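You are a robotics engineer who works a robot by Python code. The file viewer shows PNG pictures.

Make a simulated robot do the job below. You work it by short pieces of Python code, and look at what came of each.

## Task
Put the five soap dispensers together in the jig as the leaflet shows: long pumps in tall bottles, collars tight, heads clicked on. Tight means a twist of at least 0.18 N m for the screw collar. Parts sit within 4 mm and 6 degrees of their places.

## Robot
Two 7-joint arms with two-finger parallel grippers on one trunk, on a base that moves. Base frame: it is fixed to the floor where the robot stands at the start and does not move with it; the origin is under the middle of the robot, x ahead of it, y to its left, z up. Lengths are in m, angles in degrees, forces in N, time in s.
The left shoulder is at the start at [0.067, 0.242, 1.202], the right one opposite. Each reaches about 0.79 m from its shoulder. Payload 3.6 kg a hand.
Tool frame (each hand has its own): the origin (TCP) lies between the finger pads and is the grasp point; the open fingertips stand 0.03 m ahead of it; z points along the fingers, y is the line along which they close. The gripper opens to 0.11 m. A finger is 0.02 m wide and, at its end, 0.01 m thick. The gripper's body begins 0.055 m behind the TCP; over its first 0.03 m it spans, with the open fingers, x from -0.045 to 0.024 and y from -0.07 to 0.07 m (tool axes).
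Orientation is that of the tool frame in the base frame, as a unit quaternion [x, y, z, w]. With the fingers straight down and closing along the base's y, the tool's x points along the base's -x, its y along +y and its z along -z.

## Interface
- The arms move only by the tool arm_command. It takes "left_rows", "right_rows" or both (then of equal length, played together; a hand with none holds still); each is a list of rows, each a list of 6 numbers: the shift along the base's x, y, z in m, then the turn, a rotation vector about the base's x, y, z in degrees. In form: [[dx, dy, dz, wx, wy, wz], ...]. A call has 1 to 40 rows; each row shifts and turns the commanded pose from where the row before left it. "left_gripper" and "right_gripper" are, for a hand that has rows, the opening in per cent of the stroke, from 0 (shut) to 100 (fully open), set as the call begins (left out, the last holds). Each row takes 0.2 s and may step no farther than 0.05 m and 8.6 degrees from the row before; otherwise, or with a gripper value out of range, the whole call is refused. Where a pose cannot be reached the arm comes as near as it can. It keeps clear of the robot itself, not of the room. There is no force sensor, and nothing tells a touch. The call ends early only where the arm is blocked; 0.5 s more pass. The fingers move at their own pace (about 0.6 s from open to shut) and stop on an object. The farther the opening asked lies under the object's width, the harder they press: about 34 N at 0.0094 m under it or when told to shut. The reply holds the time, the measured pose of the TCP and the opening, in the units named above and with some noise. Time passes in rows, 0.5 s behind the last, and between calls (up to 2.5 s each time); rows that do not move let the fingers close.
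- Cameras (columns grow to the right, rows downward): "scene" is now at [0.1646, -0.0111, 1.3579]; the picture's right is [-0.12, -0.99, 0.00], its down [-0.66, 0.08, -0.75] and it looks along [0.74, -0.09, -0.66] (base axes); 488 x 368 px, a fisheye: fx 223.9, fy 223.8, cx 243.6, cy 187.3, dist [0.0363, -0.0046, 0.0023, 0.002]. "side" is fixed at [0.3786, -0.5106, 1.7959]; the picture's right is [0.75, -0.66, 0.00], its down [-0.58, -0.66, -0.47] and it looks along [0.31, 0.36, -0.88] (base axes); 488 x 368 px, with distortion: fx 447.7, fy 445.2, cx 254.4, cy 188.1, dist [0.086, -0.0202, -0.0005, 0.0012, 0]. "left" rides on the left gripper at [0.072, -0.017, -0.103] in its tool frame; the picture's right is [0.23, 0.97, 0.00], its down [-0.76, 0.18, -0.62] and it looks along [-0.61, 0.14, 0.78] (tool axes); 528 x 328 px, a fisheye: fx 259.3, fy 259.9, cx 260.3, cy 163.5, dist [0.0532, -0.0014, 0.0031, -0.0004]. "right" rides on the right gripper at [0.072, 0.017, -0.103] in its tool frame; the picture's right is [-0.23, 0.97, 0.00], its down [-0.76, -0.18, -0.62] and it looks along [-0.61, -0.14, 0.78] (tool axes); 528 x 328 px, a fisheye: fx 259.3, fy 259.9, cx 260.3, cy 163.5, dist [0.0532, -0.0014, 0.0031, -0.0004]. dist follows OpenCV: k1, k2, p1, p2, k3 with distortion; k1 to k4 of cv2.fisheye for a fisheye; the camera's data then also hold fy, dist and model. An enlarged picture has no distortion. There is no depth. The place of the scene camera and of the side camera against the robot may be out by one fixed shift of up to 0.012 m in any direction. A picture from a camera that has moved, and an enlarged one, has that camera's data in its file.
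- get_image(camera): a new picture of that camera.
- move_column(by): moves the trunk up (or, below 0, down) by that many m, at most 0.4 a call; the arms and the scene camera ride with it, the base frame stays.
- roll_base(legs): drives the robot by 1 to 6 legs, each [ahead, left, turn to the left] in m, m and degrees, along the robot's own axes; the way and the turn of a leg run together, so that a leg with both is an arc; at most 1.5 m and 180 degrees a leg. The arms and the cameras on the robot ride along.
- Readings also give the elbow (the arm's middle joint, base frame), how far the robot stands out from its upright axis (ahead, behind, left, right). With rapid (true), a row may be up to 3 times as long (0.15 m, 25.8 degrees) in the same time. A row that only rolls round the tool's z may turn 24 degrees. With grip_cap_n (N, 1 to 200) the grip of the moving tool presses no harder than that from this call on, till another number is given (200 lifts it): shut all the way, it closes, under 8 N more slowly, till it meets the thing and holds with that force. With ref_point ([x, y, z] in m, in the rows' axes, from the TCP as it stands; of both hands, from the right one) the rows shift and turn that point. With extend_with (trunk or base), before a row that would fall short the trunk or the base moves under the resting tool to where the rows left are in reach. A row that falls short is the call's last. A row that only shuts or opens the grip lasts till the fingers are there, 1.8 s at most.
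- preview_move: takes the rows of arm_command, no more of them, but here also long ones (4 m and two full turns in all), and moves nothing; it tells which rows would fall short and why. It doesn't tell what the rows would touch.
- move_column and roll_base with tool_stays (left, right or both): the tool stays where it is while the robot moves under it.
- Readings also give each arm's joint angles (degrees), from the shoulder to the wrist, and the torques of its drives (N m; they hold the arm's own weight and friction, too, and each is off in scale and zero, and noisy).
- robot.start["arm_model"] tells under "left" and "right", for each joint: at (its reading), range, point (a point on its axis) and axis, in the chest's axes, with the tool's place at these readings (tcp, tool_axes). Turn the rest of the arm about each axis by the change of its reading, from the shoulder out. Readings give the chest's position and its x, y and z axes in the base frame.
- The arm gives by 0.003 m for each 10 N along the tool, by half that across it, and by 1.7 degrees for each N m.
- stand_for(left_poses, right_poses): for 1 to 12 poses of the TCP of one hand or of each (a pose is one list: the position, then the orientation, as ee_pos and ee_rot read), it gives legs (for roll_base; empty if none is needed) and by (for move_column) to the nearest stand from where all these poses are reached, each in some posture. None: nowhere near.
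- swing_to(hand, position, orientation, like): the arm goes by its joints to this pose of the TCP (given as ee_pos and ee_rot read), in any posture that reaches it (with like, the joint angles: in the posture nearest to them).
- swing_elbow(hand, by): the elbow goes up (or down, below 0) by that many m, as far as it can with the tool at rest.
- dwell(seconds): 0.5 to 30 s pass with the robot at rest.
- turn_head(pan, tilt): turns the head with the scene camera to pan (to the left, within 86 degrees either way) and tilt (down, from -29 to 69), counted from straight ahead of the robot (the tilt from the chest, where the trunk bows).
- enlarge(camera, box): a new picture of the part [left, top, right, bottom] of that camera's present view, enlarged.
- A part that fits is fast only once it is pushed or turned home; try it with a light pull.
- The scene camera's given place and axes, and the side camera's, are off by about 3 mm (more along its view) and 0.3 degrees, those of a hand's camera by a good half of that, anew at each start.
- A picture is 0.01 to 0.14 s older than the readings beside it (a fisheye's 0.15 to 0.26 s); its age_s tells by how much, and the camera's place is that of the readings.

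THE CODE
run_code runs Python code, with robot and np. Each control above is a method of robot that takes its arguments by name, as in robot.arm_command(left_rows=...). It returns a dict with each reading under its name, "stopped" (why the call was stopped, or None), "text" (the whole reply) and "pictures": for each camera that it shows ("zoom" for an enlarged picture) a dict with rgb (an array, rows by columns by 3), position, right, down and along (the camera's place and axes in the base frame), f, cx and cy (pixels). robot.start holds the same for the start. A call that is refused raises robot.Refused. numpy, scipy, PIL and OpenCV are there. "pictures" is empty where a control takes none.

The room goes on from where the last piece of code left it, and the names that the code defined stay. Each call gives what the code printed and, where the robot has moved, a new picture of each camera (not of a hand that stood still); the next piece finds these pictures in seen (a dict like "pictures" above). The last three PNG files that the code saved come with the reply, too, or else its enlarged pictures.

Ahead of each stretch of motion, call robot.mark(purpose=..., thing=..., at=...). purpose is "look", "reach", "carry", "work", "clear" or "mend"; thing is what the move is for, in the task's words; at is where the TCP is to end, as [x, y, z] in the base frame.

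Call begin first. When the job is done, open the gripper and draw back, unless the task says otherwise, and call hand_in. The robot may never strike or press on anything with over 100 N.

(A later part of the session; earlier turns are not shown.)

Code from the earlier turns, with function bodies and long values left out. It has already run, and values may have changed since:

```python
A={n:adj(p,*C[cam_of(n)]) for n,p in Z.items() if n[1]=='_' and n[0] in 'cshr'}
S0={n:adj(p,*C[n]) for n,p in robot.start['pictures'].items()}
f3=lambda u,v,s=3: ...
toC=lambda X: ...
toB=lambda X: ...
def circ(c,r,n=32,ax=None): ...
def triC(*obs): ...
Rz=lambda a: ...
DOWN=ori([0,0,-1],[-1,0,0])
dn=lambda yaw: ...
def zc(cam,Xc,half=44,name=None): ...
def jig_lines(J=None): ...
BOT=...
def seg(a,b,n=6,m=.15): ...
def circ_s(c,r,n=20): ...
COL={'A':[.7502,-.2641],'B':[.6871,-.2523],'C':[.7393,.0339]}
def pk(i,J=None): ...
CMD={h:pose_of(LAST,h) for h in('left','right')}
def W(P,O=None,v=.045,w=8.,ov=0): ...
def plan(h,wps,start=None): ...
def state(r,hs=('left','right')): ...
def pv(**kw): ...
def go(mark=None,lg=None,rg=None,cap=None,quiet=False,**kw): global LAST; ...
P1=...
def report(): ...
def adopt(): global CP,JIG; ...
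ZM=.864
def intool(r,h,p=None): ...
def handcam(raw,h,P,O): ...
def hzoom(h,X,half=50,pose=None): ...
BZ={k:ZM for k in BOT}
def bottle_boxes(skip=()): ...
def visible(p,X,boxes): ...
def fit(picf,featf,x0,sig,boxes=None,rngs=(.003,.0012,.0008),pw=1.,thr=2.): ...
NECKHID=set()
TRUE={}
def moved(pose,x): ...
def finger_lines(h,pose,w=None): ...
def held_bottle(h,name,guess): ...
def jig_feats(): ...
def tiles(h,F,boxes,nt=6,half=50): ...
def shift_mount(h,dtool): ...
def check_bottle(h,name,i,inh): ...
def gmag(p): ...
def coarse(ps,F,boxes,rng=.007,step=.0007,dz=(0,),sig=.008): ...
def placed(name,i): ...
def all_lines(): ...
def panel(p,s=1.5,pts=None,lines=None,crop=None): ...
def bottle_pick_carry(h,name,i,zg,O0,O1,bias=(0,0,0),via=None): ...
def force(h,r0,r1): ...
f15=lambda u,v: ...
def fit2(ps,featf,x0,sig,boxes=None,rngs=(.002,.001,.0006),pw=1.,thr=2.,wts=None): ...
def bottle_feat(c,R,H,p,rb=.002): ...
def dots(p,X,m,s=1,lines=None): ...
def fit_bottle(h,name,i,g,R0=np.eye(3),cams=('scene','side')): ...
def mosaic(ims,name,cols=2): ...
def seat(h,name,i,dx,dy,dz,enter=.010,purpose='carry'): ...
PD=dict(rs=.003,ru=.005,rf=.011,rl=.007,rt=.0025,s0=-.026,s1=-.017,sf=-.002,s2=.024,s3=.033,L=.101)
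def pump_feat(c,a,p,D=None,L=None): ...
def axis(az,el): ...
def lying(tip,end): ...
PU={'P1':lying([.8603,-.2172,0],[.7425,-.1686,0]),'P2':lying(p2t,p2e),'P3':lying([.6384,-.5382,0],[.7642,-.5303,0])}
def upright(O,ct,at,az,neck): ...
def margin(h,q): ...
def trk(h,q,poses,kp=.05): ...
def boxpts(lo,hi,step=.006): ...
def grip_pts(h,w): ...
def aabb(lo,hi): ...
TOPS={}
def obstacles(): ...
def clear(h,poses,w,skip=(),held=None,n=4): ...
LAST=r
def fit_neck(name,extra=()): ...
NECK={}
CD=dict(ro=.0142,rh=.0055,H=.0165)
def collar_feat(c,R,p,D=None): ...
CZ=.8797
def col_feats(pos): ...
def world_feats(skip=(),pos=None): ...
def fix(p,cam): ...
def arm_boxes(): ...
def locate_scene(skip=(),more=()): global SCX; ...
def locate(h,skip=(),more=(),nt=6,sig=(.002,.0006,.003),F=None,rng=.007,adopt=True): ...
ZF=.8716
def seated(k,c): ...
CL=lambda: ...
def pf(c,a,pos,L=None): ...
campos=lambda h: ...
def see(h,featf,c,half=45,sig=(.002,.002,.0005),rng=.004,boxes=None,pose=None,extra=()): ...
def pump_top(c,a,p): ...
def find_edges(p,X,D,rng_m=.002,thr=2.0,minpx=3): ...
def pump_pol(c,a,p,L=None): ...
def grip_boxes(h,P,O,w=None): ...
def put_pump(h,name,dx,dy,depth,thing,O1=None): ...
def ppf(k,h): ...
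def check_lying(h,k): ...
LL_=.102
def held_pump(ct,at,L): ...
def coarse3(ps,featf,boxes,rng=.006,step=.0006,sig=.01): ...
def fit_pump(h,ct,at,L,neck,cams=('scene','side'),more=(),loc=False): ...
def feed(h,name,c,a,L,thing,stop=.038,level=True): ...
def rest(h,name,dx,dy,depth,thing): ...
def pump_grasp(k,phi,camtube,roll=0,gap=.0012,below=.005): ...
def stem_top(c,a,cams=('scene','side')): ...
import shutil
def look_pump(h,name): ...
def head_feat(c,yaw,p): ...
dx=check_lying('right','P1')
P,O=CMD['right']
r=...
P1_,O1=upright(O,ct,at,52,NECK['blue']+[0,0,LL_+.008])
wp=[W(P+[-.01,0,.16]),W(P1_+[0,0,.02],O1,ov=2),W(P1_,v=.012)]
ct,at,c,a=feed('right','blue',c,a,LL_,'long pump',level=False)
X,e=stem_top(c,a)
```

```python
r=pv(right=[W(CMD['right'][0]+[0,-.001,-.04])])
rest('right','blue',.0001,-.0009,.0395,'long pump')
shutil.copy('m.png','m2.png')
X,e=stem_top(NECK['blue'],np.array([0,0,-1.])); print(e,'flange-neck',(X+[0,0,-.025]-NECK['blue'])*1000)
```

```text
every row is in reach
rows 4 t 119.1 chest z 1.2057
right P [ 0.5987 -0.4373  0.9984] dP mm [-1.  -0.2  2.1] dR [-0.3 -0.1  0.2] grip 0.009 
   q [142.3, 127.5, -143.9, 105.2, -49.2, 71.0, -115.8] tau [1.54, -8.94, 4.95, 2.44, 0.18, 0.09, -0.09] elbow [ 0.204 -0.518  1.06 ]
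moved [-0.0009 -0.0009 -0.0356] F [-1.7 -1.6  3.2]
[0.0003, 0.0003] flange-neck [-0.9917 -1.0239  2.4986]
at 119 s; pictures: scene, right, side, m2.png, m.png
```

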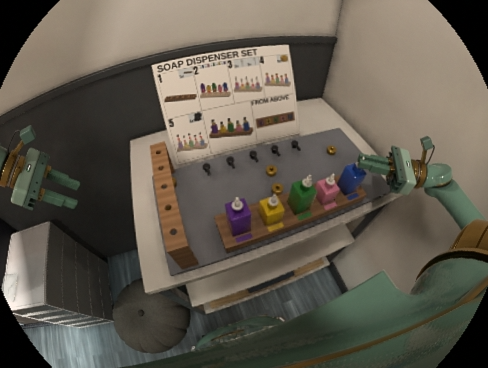

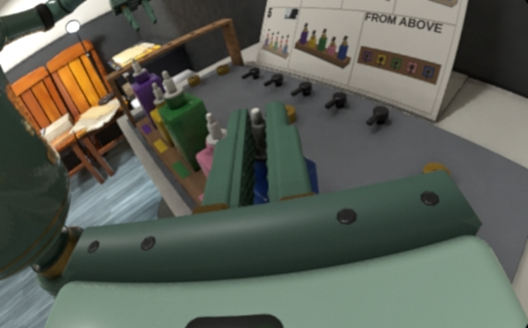

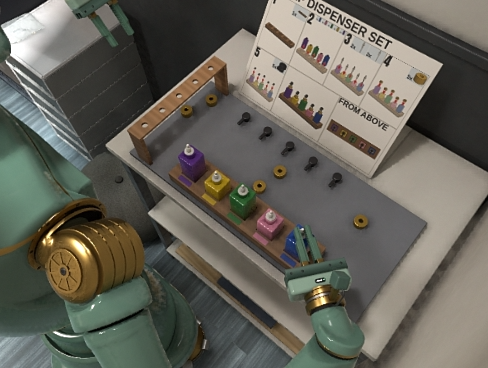

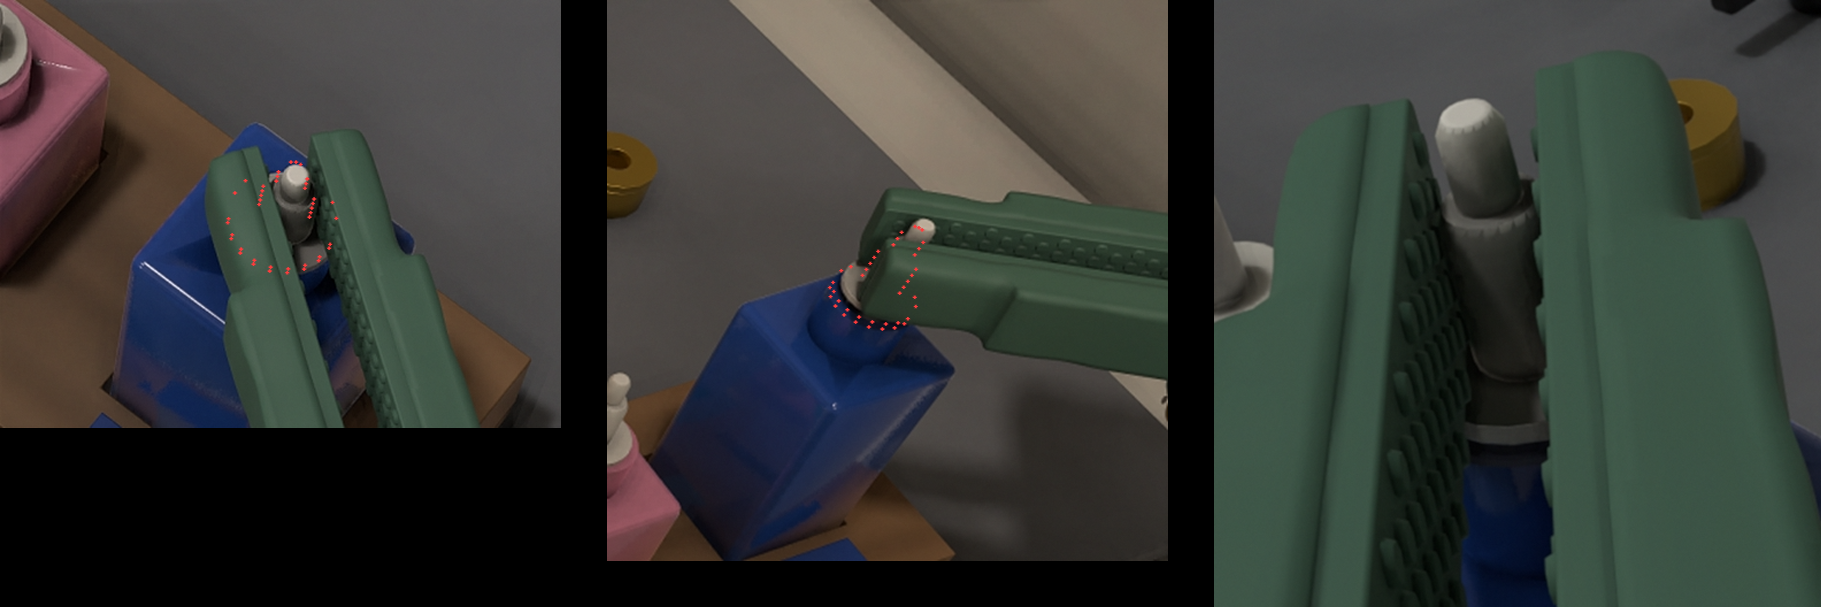

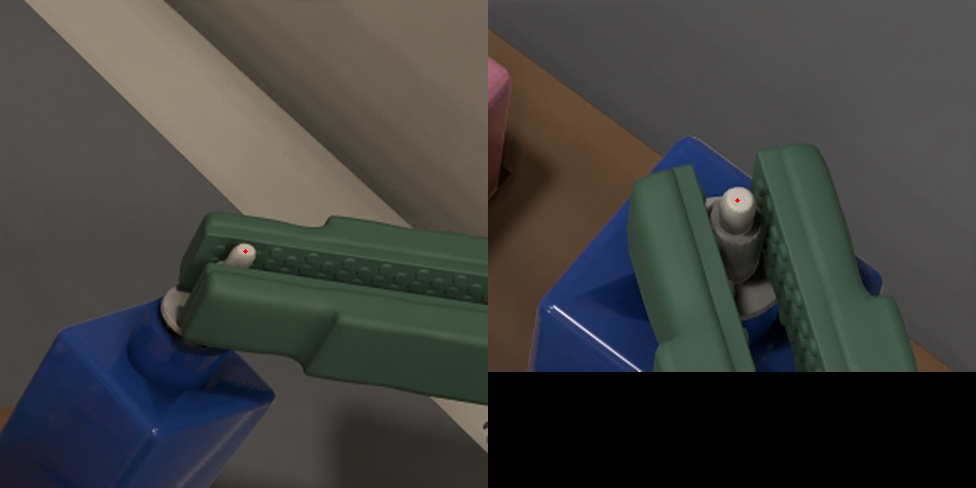

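```python
P,O=CMD['right']; r0=LAST
go(('work','long pump'),right=[W(P+[.0008,.0008,-.0035])]); print('F',force('right',r0,LAST))
look_pump('right','blue'); shutil.copy('m.png','m2.png')
for k in NECK:
    X,e=stem_top(NECK[k],np.array([0,0,-1.])); print(k,e,'flange-neck',(X+[0,0,-.025]-NECK[k])*1000)
```

```text
rows 1 t 119.8 chest z 1.2063
right P [ 0.5992 -0.4374  0.998 ] dP mm [-1.3 -1.1  5.2] dR [ 0.1 -0.4  0.3] grip 0.009 
   q [144.2, 128.3, -145.0, 104.2, -50.5, 72.2, -115.9] tau [-2.3, -8.06, 2.43, 0.94, -1.89, -0.95, -0.09] elbow [ 0.206 -0.518  1.057]
F [-2.5 -1.4 12.4]
green [0.0002, 0.0002] flange-neck [-0.2042 -1.2124 -0.8691]
pink [0.0001, 0.0001] flange-neck [ 1.837   1.998  -0.5989]
blue [0.0002, 0.0002] flange-neck [ 0.2267 -0.6081 -0.6282]
purple [0.0002, 0.0002] flange-neck [-0.8815  1.391  -0.4925]
yellow [0.0002, 0.0002] flange-neck [-1.0132 -1.1714 -0.8084]
at 120 s; pictures: scene, side, m2.png, m.png
```

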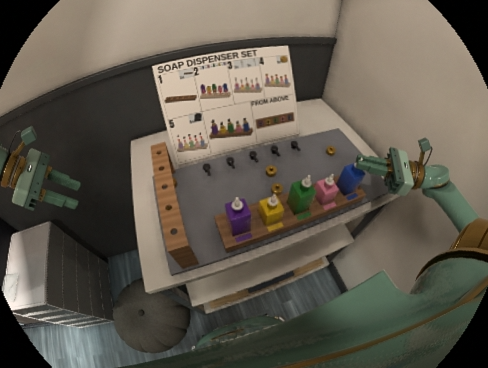

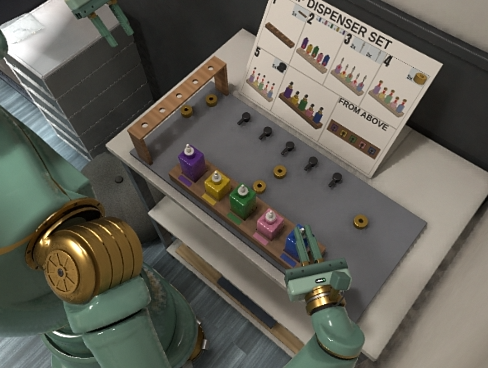

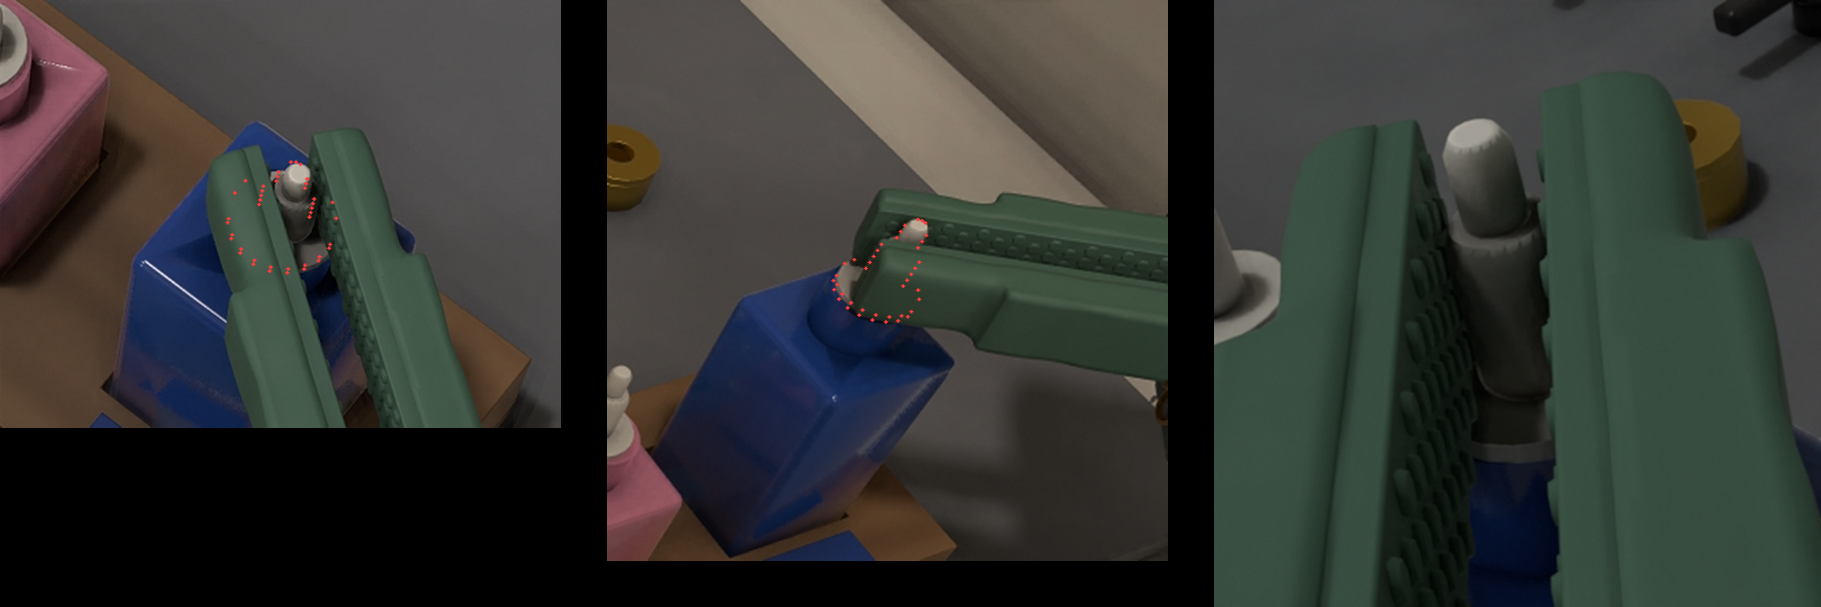

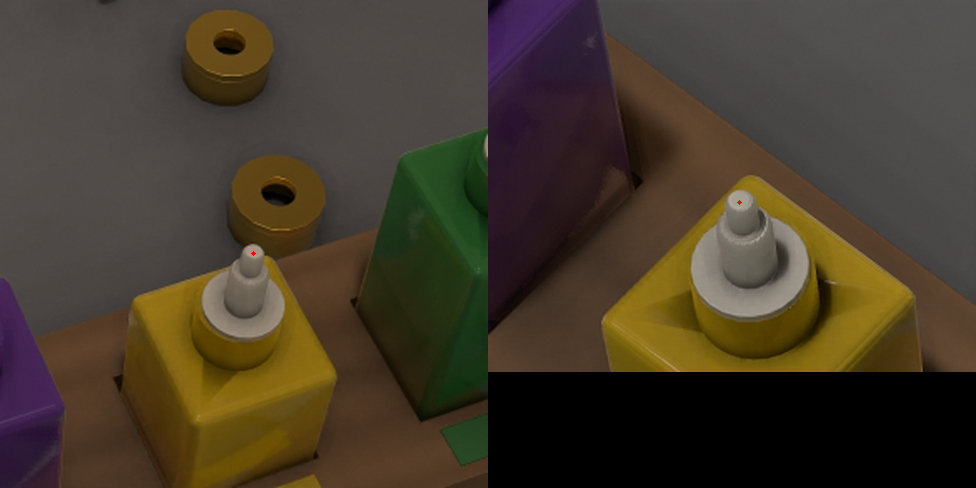

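```python
PD.update(s0=-.0248)
TOPS['blue']=(.005,.0255); NECKHID.add('blue')
Pc,Oc=CMD['right']; c=np.array([*COL['E'],CZ]); ZG=ZM+.0285+.003
wp=[W(Pc+[0,0,.065]),W([c[0],c[1],1.03],dn(-40),ov=1),W([c[0],c[1],ZG+.04],v=.03,ov=2)]
rows,poses=plan('right',wp); print(len(rows))
cl=clear('right',poses[2:],46,n=5); r=pv(right=wp+[W([c[0],c[1],ZG])]); print(trk('right',np.array(LAST['right_joint angles']),poses[2::3]+poses[-1:]))
assert cl>.004 and r['text'].startswith('every')
go(('clear','long pump'),rg=44,right=[],quiet=True)
go(('reach','collar'),right=wp)
ps=locate('right',sig=(.002,.0012,.003))
dx,im=see('right',lambda x,p:collar_feat(c+x,np.eye(3),p),c,half=44,pose=TRUE['right'])
mosaic([im]+[panel(p,1,lines=all_lines()+CL()) for p in ps[:2]],'m',3)
```

```text
20
clear: wrist-wall 9 mm @3, tip-blue_top 14 mm @3, tip-colE 25 mm @18, finger-blue_top 25 mm @3, tip-blue_neck 33 mm @5
every row is in reach
([[134, 122, -133, 110, -45, 68, -110], [125, 103, -127, 100, -48, 77, -125], [114, 89, -115, 91, -63, 86, -134], [110, 78, -107, 84, -83, 96, -143], [111, 69, -106, 80, -102, 103, -152], [108, 63, -110, 79, -113, 97, -155], [100, 61, -108, 77, -111, 88, -151], [100, 61, -108, 77, -111, 88, -151]], 6, np.float64(0.0), 68, 0)
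rows 20 t 124.8 chest z 1.2025
right P [ 0.7621 -0.4858  0.9344] dP mm [-1.7 -1.2 -1.1] dR [ 0.  -0.3  0. ] grip 0.044 
   q [109.9, 59.9, -123.6, 78.3, -102.0, 81.2, -149.3] tau [13.84, -3.28, 6.38, -1.08, -0.08, -0.09, 0.01] elbow [ 0.489 -0.523  1.22 ]
right true-cmd mm [-0.6  0.7 -0. ] deg [ 0.11 -0.31  0.06] {'n': 38, 'med': 0.96, 'inl': 0.97} | reading-true [-1.2 -1.9 -1.1] | cam-true [-1.1 -0.6 -2.4]
seen shift mm [0. 0. 0.] [(38, 1.07)]
at 125 s; pictures: scene, right, side, m.png
```

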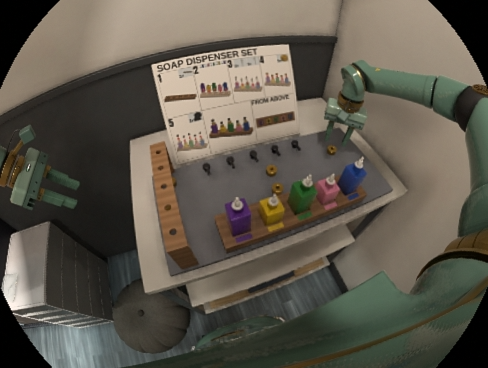

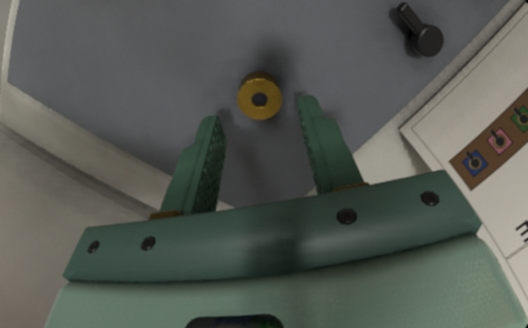

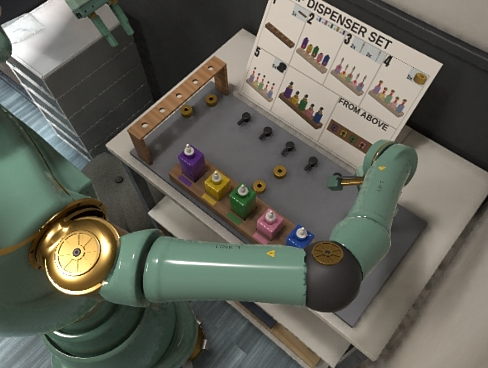

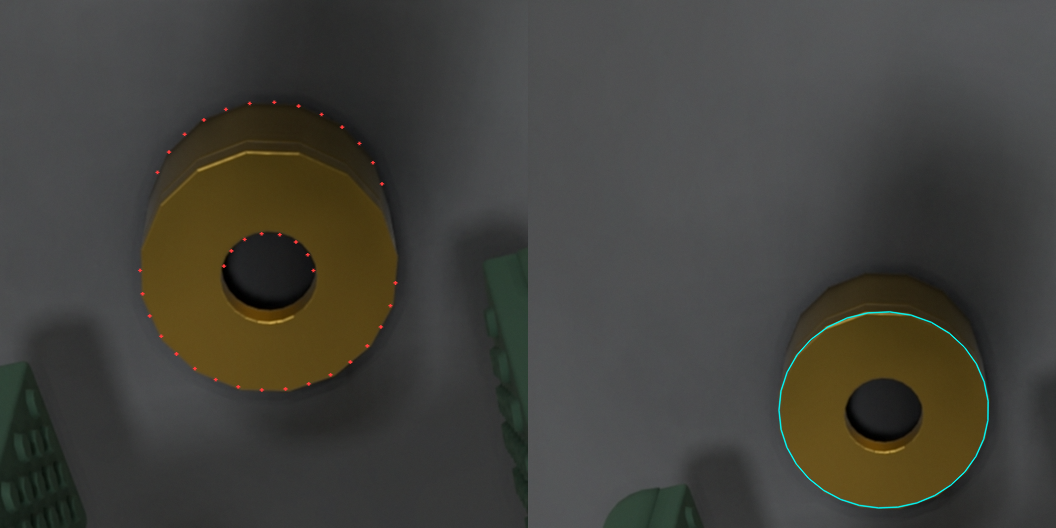

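```python
CD.update(rh=.0055)
def pick_collar(h,k,c,cap=14,P=None,O=None):
    g={'right':'rg','left':'lg'}[h]
    go(('reach','collar'),quiet=True,**{h:[W([c[0],c[1],ZG] if P is None else P,O,v=.018)]})
    dx,im=see(h,lambda x,p:collar_feat(c+x,np.eye(3),p),c,half=50,sig=(.002,.002,.0004))
    P,O=CMD[h]; print('collar in tool',(c+dx-P)@O)
    return dx,im
dx,im=pick_collar('right','E',c); mosaic([im],'m',1)
ims=[]; STEM={}
locate_scene()
def top_feat(n,d,p):
    """neck n and pump shifted by d: neck's side, shoulder outline, pump"""
    o=toC(p['position'])-n; u=np.r_[o[:2]/np.linalg.norm(o[:2]),0]; w=np.array([-u[1],u[0],0])
    Xs=[];Ds=[];ms=[]
    for s in(1,-1):
        a,b=seg(n+s*w*.011+[0,0,-.015],n+s*w*.011+[0,0,-.001],6); Xs.append(a);Ds.append(b);ms.append(np.ones(6,bool))
    X,D=circ_s(n+[0,0,-.016],.011,24); Xs.append(X);Ds.append(D);ms.append((X-n)@u>.003)
    X,D,m=pump_top(n+d,np.array([0,0,-1.]),p); Xs.append(X);Ds.append(D);ms.append(m)
    return np.concatenate(Xs),np.concatenate(Ds),np.concatenate(ms)
def bottle_top(name,x,p):
    b=BOT[name]; n=NECK[name]+[x[0],x[1],0]
    X,D,m=top_feat(n,np.array([x[3],x[4],0]),p)
    X2,D2,m2=bottle_feat(n-[0,0,b[3]],Rz(b[2]+x[2]),b[3],p); X2,D2,m2=X2[:-40],D2[:-40],m2[:-40]
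    return np.r_[X,X2],np.r_[D,D2],np.r_[m,m2&(X2[:,2]>.903)]
def measure_top(name,extra=(),cams=('side','scene')):
    n=NECK[name]; ps=[zc(c,n-[0,0,.01],30) for c in cams]+list(extra); d0=STEM.get(name,n)-n
    bx=bottle_boxes([name])+arm_boxes()[:0]
    ff=lambda x,p:bottle_top(name,x,p)
    x,info=fit2(ps,ff,[0,0,0,d0[0],d0[1]],[.001,.001,2,.0012,.0012],boxes=bx,rngs=(.0015,.001,.0006))
    ims=[dots(p,*ff(x,p)[::2]) for p in ps]
    NECK[name]=n+[x[0],x[1],0]; BOT[name][0],BOT[name][1]=NECK[name][:2]; BOT[name][2]+=x[2]; STEM[name]=NECK[name]+[x[3],x[4],0]
    print(name,'neck',NECK[name],'yaw %.1f'%BOT[name][2],'pump off mm',np.round(x[3:]*1000,1),info); return ims
for k,d in dict(green=(-.0002,-.0012),pink=(.0012,.0012),blue=(.0002,-.0006),purple=(-.0009,.0012),yellow=(-.0008,-.001)).items(): STEM[k]=NECK[k]+[*d,0]
for k in('purple','yellow','green','pink'): ims+=measure_top(k)
ims+=measure_top('blue',cams=('scene','side'))
mosaic(ims,'m2',3)
```

```text
seen shift mm [ 0.5 -0.8  0.8] [(38, 0.66)]
collar in tool [-0.0009 -0.0003  0.015 ]
scene [ 0.1 -1.1 -0.3] [ 0.02 -0.06  0.02] {'n': 414, 'med': 0.25, 'inl': 0.99}
purple neck [ 0.6141 -0.1188  0.9836] yaw 4.2 pump off mm [-1.1  1.5] [(96, 1.0), (91, 0.51)]
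yellow neck [ 0.6137 -0.1941  0.9556] yaw 1.4 pump off mm [-1.6 -1. ] [(98, 0.94), (84, 0.83)]
green neck [ 0.6137 -0.2682  0.9836] yaw -1.1 pump off mm [-0.8 -1.9] [(96, 0.8), (82, 0.65)]
pink neck [ 0.6138 -0.344   0.9556] yaw -6.7 pump off mm [1.1 1.3] [(83, 1.31), (79, 0.93)]
blue neck [ 0.6141 -0.4188  0.9836] yaw 0.6 pump off mm [ 0.7 -0.8] [(92, 0.74), (92, 0.5)]
at 126 s; pictures: scene, right, side, m.png, m2.png
```

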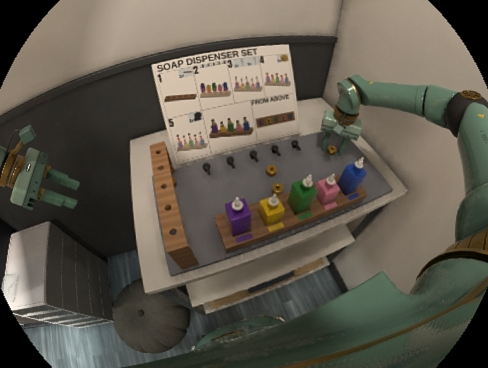

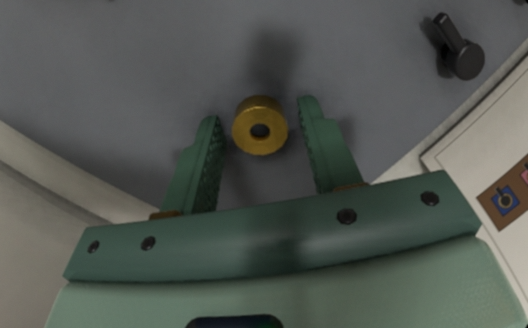

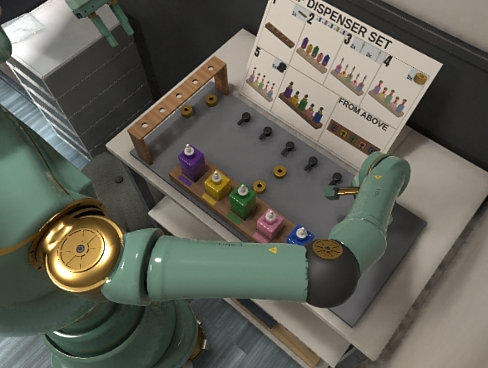

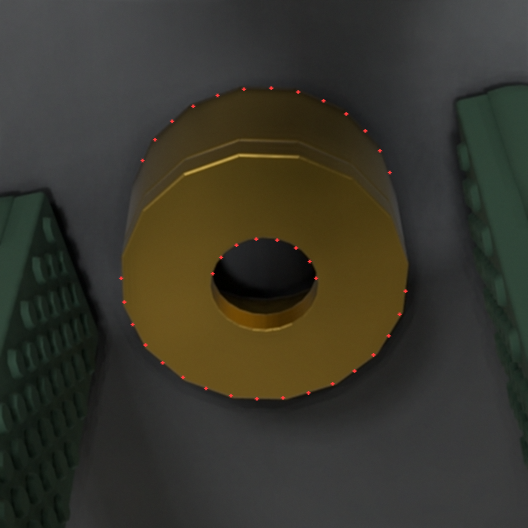

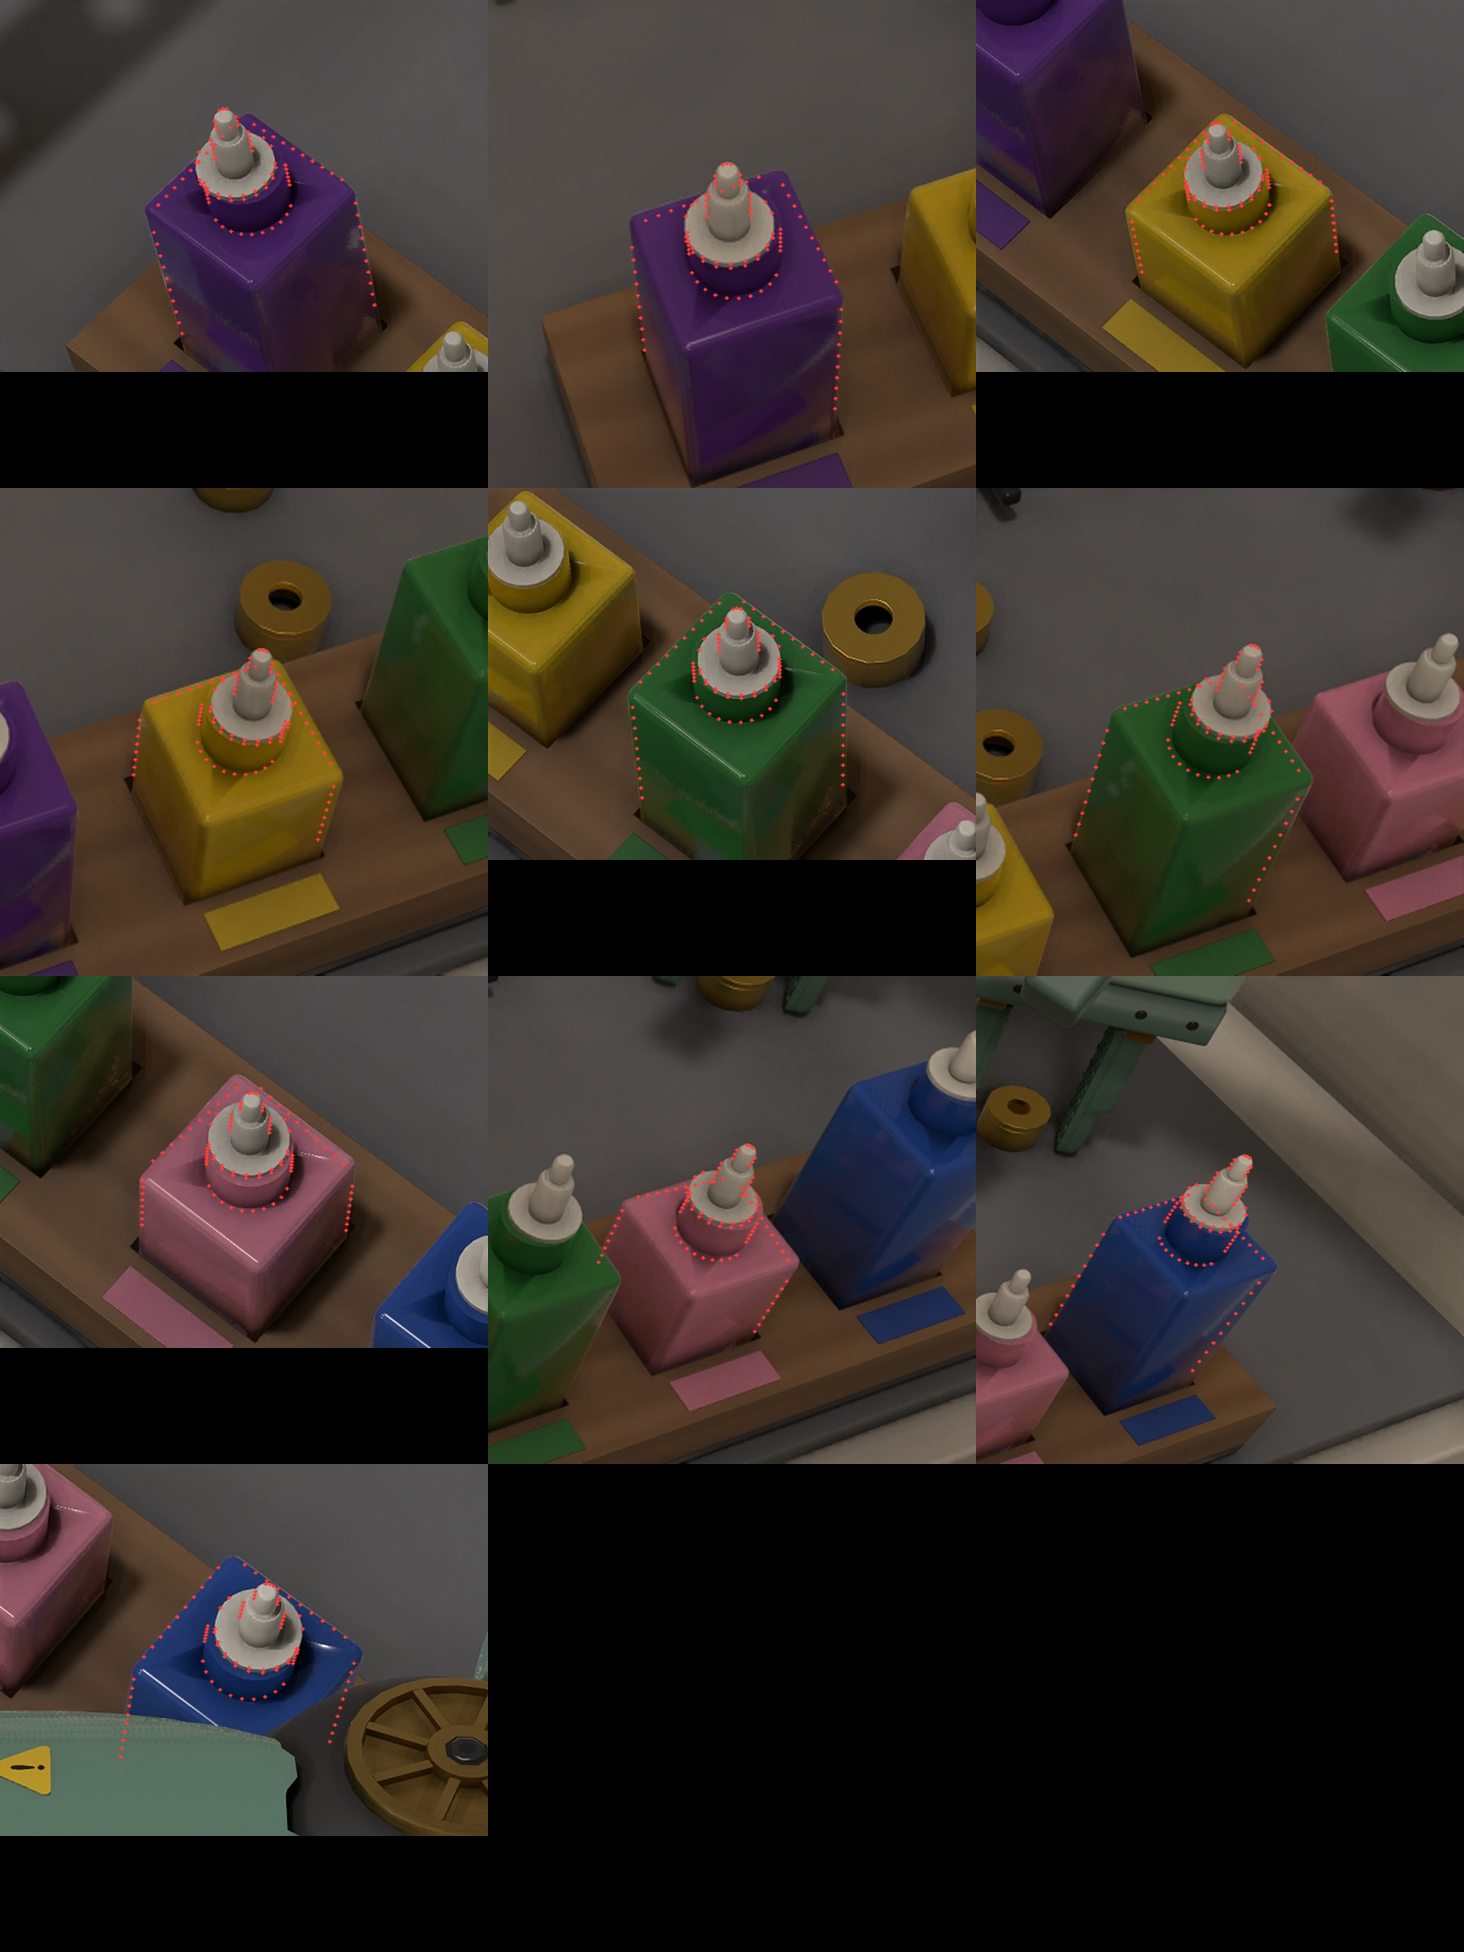

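```python
BD=dict(hw=.0205,rb=.002,hn=.015)
def bottle_feat(c,R,H,p,D_=None):
    D_=D_ or BD; rb=D_['rb']
    o=toC(p['position']); hb=H-D_['hn']; hf=np.array([D_['hw'],D_['hw'],hb/2])-rb; cc=c+R@[0,0,hb/2]; Xs=[];Ds=[];ms=[]; ol=(o-cc)@R
    for a in range(3):
        i,j=[k for k in range(3) if k!=a]
        for si in(1,-1):
            for sj in(1,-1):
                n=14 if a==2 else 10; L=np.zeros((n,3)); L[:,a]=np.linspace(-.85,.85,n)*hf[a]; L[:,i]=si*hf[i]; L[:,j]=sj*hf[j]
                d=np.eye(3)[a]; nn=np.cross(d,L[0]-ol); nn/=np.linalg.norm(nn)
                if nn[i]*si+nn[j]*sj<0: nn=-nn
                Xs.append(cc+(L+rb*nn)@R.T); Ds.append(np.tile(R@d,(n,1))); ms.append(np.full(n,nn[i]*si>=0 and nn[j]*sj>=0))
    for r in(.008,.011):
        X,D=circ_s([0,0,H],r,20); Xs.append(c+X@R.T); Ds.append(D@R.T); ms.append(np.ones(20,bool))
    return np.concatenate(Xs),np.concatenate(Ds),np.concatenate(ms)
B0={'purple':[P1['purplex'],P1['purpley'],5.2,.112],'green':[P1['greenx'],P1['greeny'],-2.2,.112],'pink':[P1['pinkx'],P1['pinky'],-9.4,.084],'blue':[P1['bluex'],P1['bluey'],21.7,.112]}
for k,ns in [('pink',['side_pink','R_pink','H_pink','S_blue']),('green',['side_green','R_green','S_green']),('blue',['side_blue','R_blue','H_blue'])]:
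    b=B0[k]; ff=lambda x,p:bottle_feat(np.array([b[0],b[1],ZM])+x[:3],Rz(b[2]+x[3]),b[3],p,dict(hw=x[4],rb=x[5],hn=x[6]))
    x,info=fit2([A[n] for n in ns],ff,[0,0,0,0,.0205,.002,.015],[.001,.001,.001,1,.001,.001,.002],rngs=(.0015,.001,.0005)); print(k,x,info)
```

```text
pink [ 0.     -0.0001  0.0001 -0.4236  0.0209  0.0029  0.0138] [(108, 0.24), (108, 0.29), (85, 0.38), (105, 0.33)]
green [ 0.0001 -0.0001 -0.0003  0.473   0.0209  0.0032  0.0142] [(108, 0.42), (105, 0.6), (108, 0.37)]
blue [-0.     -0.0001 -0.0001 -0.3556  0.0205  0.0002  0.0156] [(108, 0.36), (106, 0.45), (62, 0.58)]
at 126 s; pictures: none, as the robot has not moved
```

```python
BD.update(hw=.0209,rb=.003,hn=.014)
def top_feat(n,d,p):
    o=toC(p['position'])-n; u=np.r_[o[:2]/np.linalg.norm(o[:2]),0]; w=np.array([-u[1],u[0],0])
    Xs=[];Ds=[];ms=[]
    for s in(1,-1):
        a,b=seg(n+s*w*.011+[0,0,-.013],n+s*w*.011+[0,0,-.001],6); Xs.append(a);Ds.append(b);ms.append(np.ones(6,bool))
    X,D=circ_s(n+[0,0,-.014],.011,24); Xs.append(X);Ds.append(D);ms.append((X-n)@u>.003)
    X,D,m=pump_top(n+d,np.array([0,0,-1.]),p); Xs.append(X);Ds.append(D);ms.append(m)
    return np.concatenate(Xs),np.concatenate(Ds),np.concatenate(ms)
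def bottle_boxes(skip=()):
    B=[]
    for k,b in BOT.items():
        if k in skip: continue
        hb=b[3]-.014
        B+=[(np.array([b[0],b[1],BZ[k]+hb/2]),Rz(b[2]),np.array([.0218,.0218,hb/2+.0005])),(np.array([b[0],b[1],BZ[k]+hb+.007]),Rz(0),np.array([.012,.012,.007]))]
    B.append((np.array([.712,.0125,.974]),np.eye(3),np.array([.146,.022,.0045])))
    return B
def measure_top(name,extra=(),cams=('side','scene')):
    n=NECK[name]; ps=[zc(c,n-[0,0,.01],30) for c in cams]+list(extra); d0=STEM.get(name,n)-n
    ff=lambda x,p:bottle_top(name,x,p)
    x,info=fit2(ps,ff,[0,0,0,d0[0],d0[1]],[.0006,.0006,.4,.001,.001],boxes=bottle_boxes([name]),rngs=(.001,.0007,.0005))
    ims=[dots(p,*ff(x,p)[::2]) for p in ps]
    NECK[name]=n+[x[0],x[1],0]; BOT[name][0],BOT[name][1]=NECK[name][:2]; BOT[name][2]+=x[2]; STEM[name]=NECK[name]+[x[3],x[4],0]
    print(name,'neck',NECK[name],'yaw %.1f'%BOT[name][2],'pump off mm',np.round(x[3:]*1000,1),info); return ims
IDX=dict(purple=0,yellow=1,green=2,pink=3,blue=4)
for k,i in IDX.items(): NECK[k][:2]=pk(i)[:2]; BOT[k][:3]=[*pk(i)[:2],0]; measure_top(k)
P,O=CMD['right']; ctool=(c+dx-P)@O
go(('reach','collar'),right=[W(P+O@[ctool[0],0,0])],quiet=True)
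r=go(rg=0,cap=14,right=[],quiet=True); print(r['right_grip_width'],r['t'])
COL.pop('E')
P,O=CMD['right']; CT=np.array([0,0,ctool[2]])
def hover_for(name,O,CT,gap=.004):
    return STEM[name]+[0,0,.0245+gap+CD['H']]-O@CT
O1=dn(-35); T=hover_for('blue',O1,CT)
wp=[W(P+[0,0,.16]),W(T+[-.004,.002,.016],O1,ov=2),W(T,v=.012)]
held=lambda CT:np.concatenate([circ(CT+[0,0,z],.015,16) for z in(0,.016)])
cl=clear('right',plan('right',wp)[1][1:],30,held=held(CT)); r=pv(right=wp); assert cl>.003
go(('carry','collar'),right=wp)
def see_both(h,name,CT,Rt=None):
    """held collar and the bottle's top in the hand camera; returns the collar in tool axes"""
    Rt=DOWN.T if Rt is None else Rt
    P,O=CMD[h]; cc=P+O@CT; hb=[(cc-[0,0,.008],np.eye(3),np.array([.0135,.0135,.008])),(cc-[0,0,.008],Rz(45),np.array([.0135,.0135,.008]))]
    pos=dict(position=toB(campos(h))); F=world_feats((),campos(h))
    for k in NECK:
        if k in DONE: continue
        X,D,m=bottle_top(k,[0,0,0,*(STEM[k]-NECK[k])[:2]],pos); F.append((X[m],D[m]))
    sk=list(NECK); bx=[b for k in NECK for b in [(np.array([*NECK[k][:2],ZF+(BOT[k][3]-.014)/2]),np.eye(3),np.array([.0195,.0195,(BOT[k][3]-.014)/2-.0015]))]]
    ps=locate(h,skip=sk,more=hb+bx,F=F,sig=(.002,.001,.003),rng=.005)
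    P,O=TRUE[h]; cc=P+O@CT
    dx,im=see(h,lambda x,p:collar_feat(cc+x,O@Rt,p),cc,half=50,sig=(.001,.001,.0005),pose=TRUE[h],rng=.002)
    cc=cc+dx; print('collar in tool',(cc-P)@O,'| collar-stem mm',np.round((cc-STEM[name])*1000,1),'collar-neck',np.round((cc-NECK[name])*1000,1))
    p=handcam(hzoom(h,NECK[name],60,pose=TRUE[h]),h,P,O); X,D,m=bottle_top(name,[0,0,0,*(STEM[name]-NECK[name])[:2]],p)
    L=[circ(cc,.0149),circ(cc-[0,0,.016],.0149),circ(STEM[name]+[0,0,.0245],.0022)]
    mosaic([im,dots(p,X,m&visible(p,X,grip_boxes(h,P,O)+hb+bx)),panel(zc('scene',cc-[0,0,.015],26),1,lines=L),panel(zc('side',cc-[0,0,.015],26),1,lines=L)]+[panel(q,1,lines=jig_lines()) for q in ps[:2]],'m',3)
    return (cc-P)@O,cc
DONE=set()
locate_scene()
CT,cc=see_both('right','blue',CT)
```

```text
purple neck [ 0.6137 -0.1186  0.9836] yaw -0.1 pump off mm [-0.7  1.3] [(102, 0.89), (100, 0.45)]
yellow neck [ 0.6128 -0.1947  0.9556] yaw 0.0 pump off mm [-0.8 -0.4] [(98, 0.45), (96, 0.48)]
green neck [ 0.6129 -0.269   0.9836] yaw 0.5 pump off mm [-0.1 -1.2] [(100, 0.51), (100, 0.59)]
pink neck [ 0.6137 -0.344   0.9556] yaw -0.3 pump off mm [1.1 1.3] [(97, 0.49), (93, 0.61)]
blue neck [ 0.613  -0.4196  0.9836] yaw 0.1 pump off mm [ 1.8 -0. ] [(93, 0.55), (99, 0.35)]
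0.029 127.8
clear: held-blue_top 7 mm @10, tip-blue_top 8 mm @10, held-mat 15 mm @0, tip-mat 16 mm @0
every row is in reach
rows 11 t 130.4 chest z 1.2073
right P [ 0.614  -0.4196  1.0425] dP mm [-0.8 -0.  -0.6] dR [ 0.2 -0.3  0.1] grip 0.029 
   q [132.9, 84.4, -121.8, 123.1, -121.2, 110.6, -143.6] tau [7.91, -6.7, 6.53, -0.13, -0.08, -0.09, -0.01] elbow [ 0.365 -0.572  1.226]
scene [-0.1 -0.4 -0.2] [ 0.08 -0.04 -0.02] {'n': 363, 'med': 0.21, 'inl': 0.99}
right true-cmd mm [-0.9  1.2  1.6] deg [ 0.35 -0.27 -0.06] {'n': 280, 'med': 0.47, 'inl': 0.83} | reading-true [ 0.1 -1.2 -2.3] | cam-true [-0.5 -0.8 -3.7]
seen shift mm [ 0.1 -0.2  0.4] [(33, 0.66)]
collar in tool [-0.0002 -0.0001  0.0146] | collar-stem mm [-0.8  1.  46.5] collar-neck [ 1.   1.  46.5]
at 130 s; pictures: scene, right, side, m.png
```

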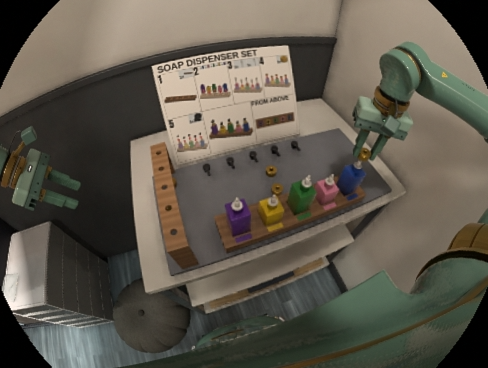

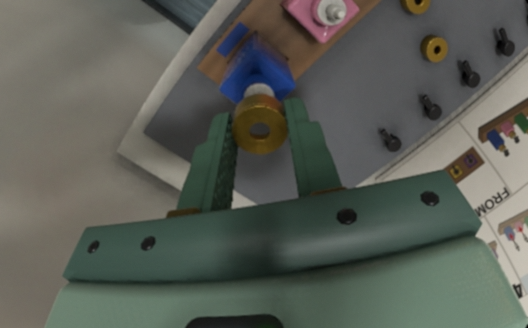

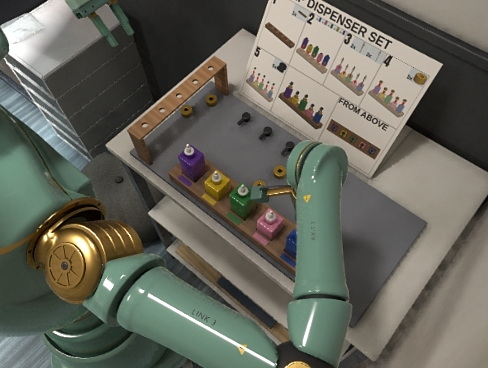

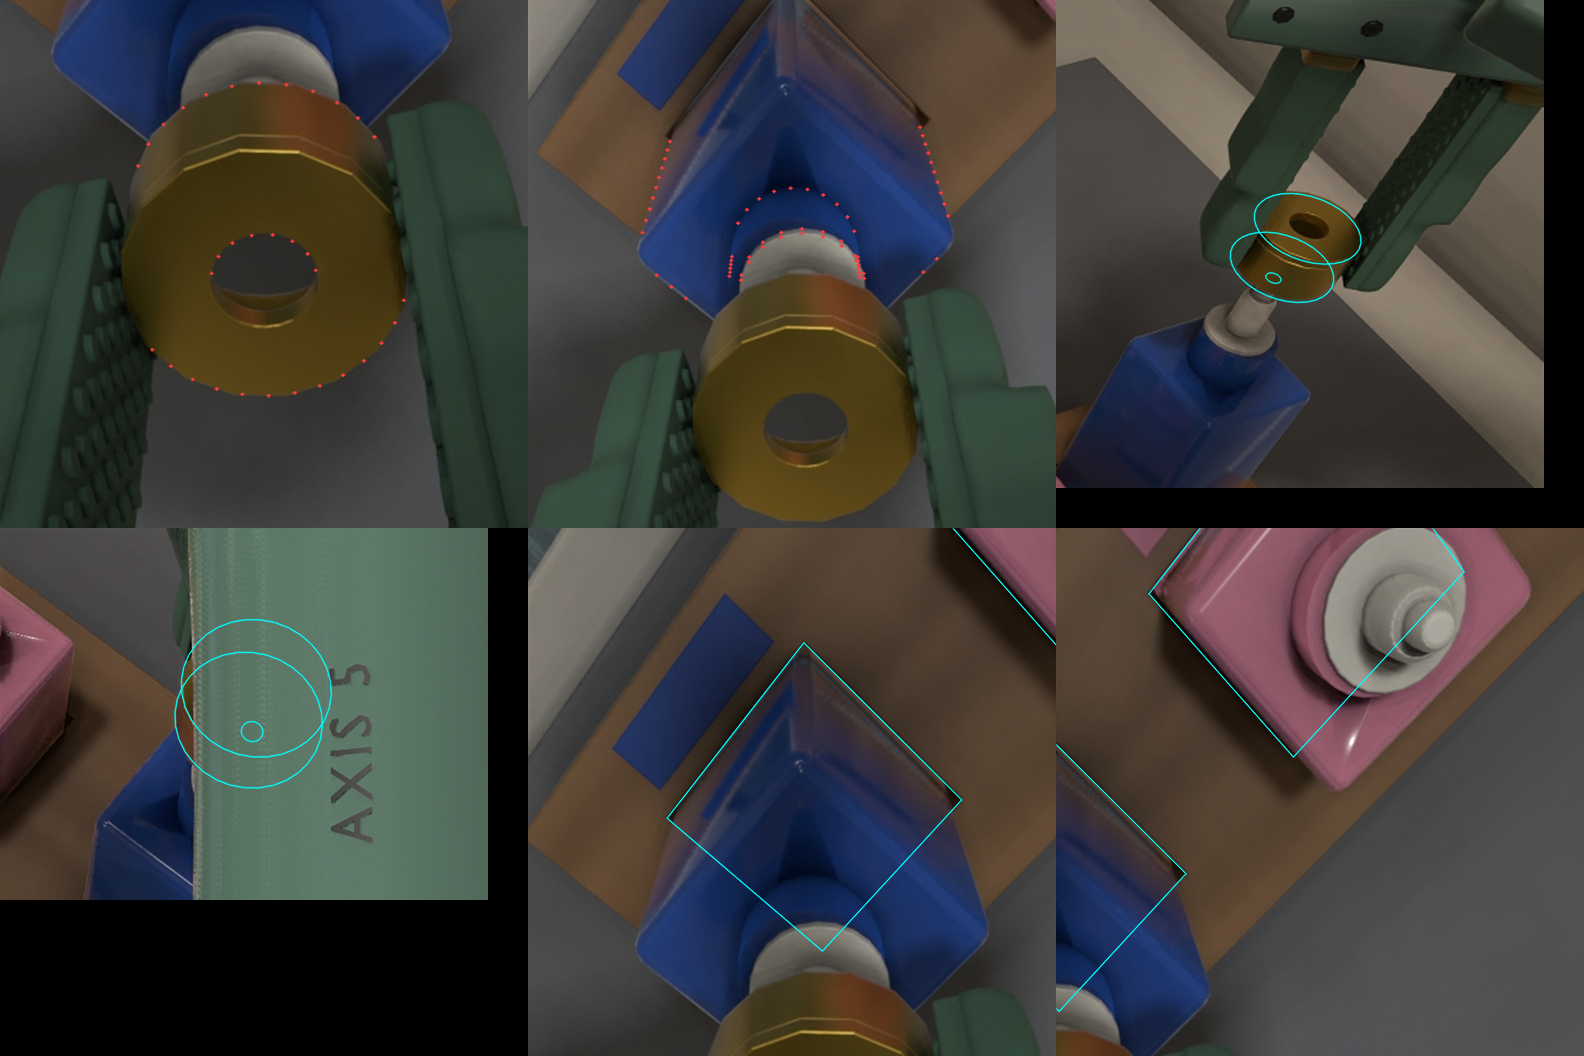

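```python
def collar_to(h,tgt,cc,v=.01,mark=('carry','collar'),quiet=True):
    P,O=CMD[h]; return go(mark,quiet=quiet,**{h:[W(P+tgt-cc,v=v)]})
r0=LAST
tgt=STEM['blue']+[-.0004,0,.0205]; collar_to('right',tgt,cc); print(force('right',r0,LAST))
CT,cc=see_both('right','blue',CT)
```

```text
[0.3 0.2 0.3]
right true-cmd mm [ 1.3 -0.5 -1.5] deg [ 0.32 -0.38  0.01] {'n': 262, 'med': 0.54, 'inl': 0.88} | reading-true [-0.5 -1.2 -2.7] | cam-true [-0.1  0.3 -1.7]
seen shift mm [-0.3  0.3  0.4] [(33, 0.44)]
collar in tool [ 0.0001 -0.0001  0.0142] | collar-stem mm [ 0.6 -0.2 19.4] collar-neck [ 2.4 -0.3 19.4]
at 131 s; pictures: scene, right, side, m.png
```

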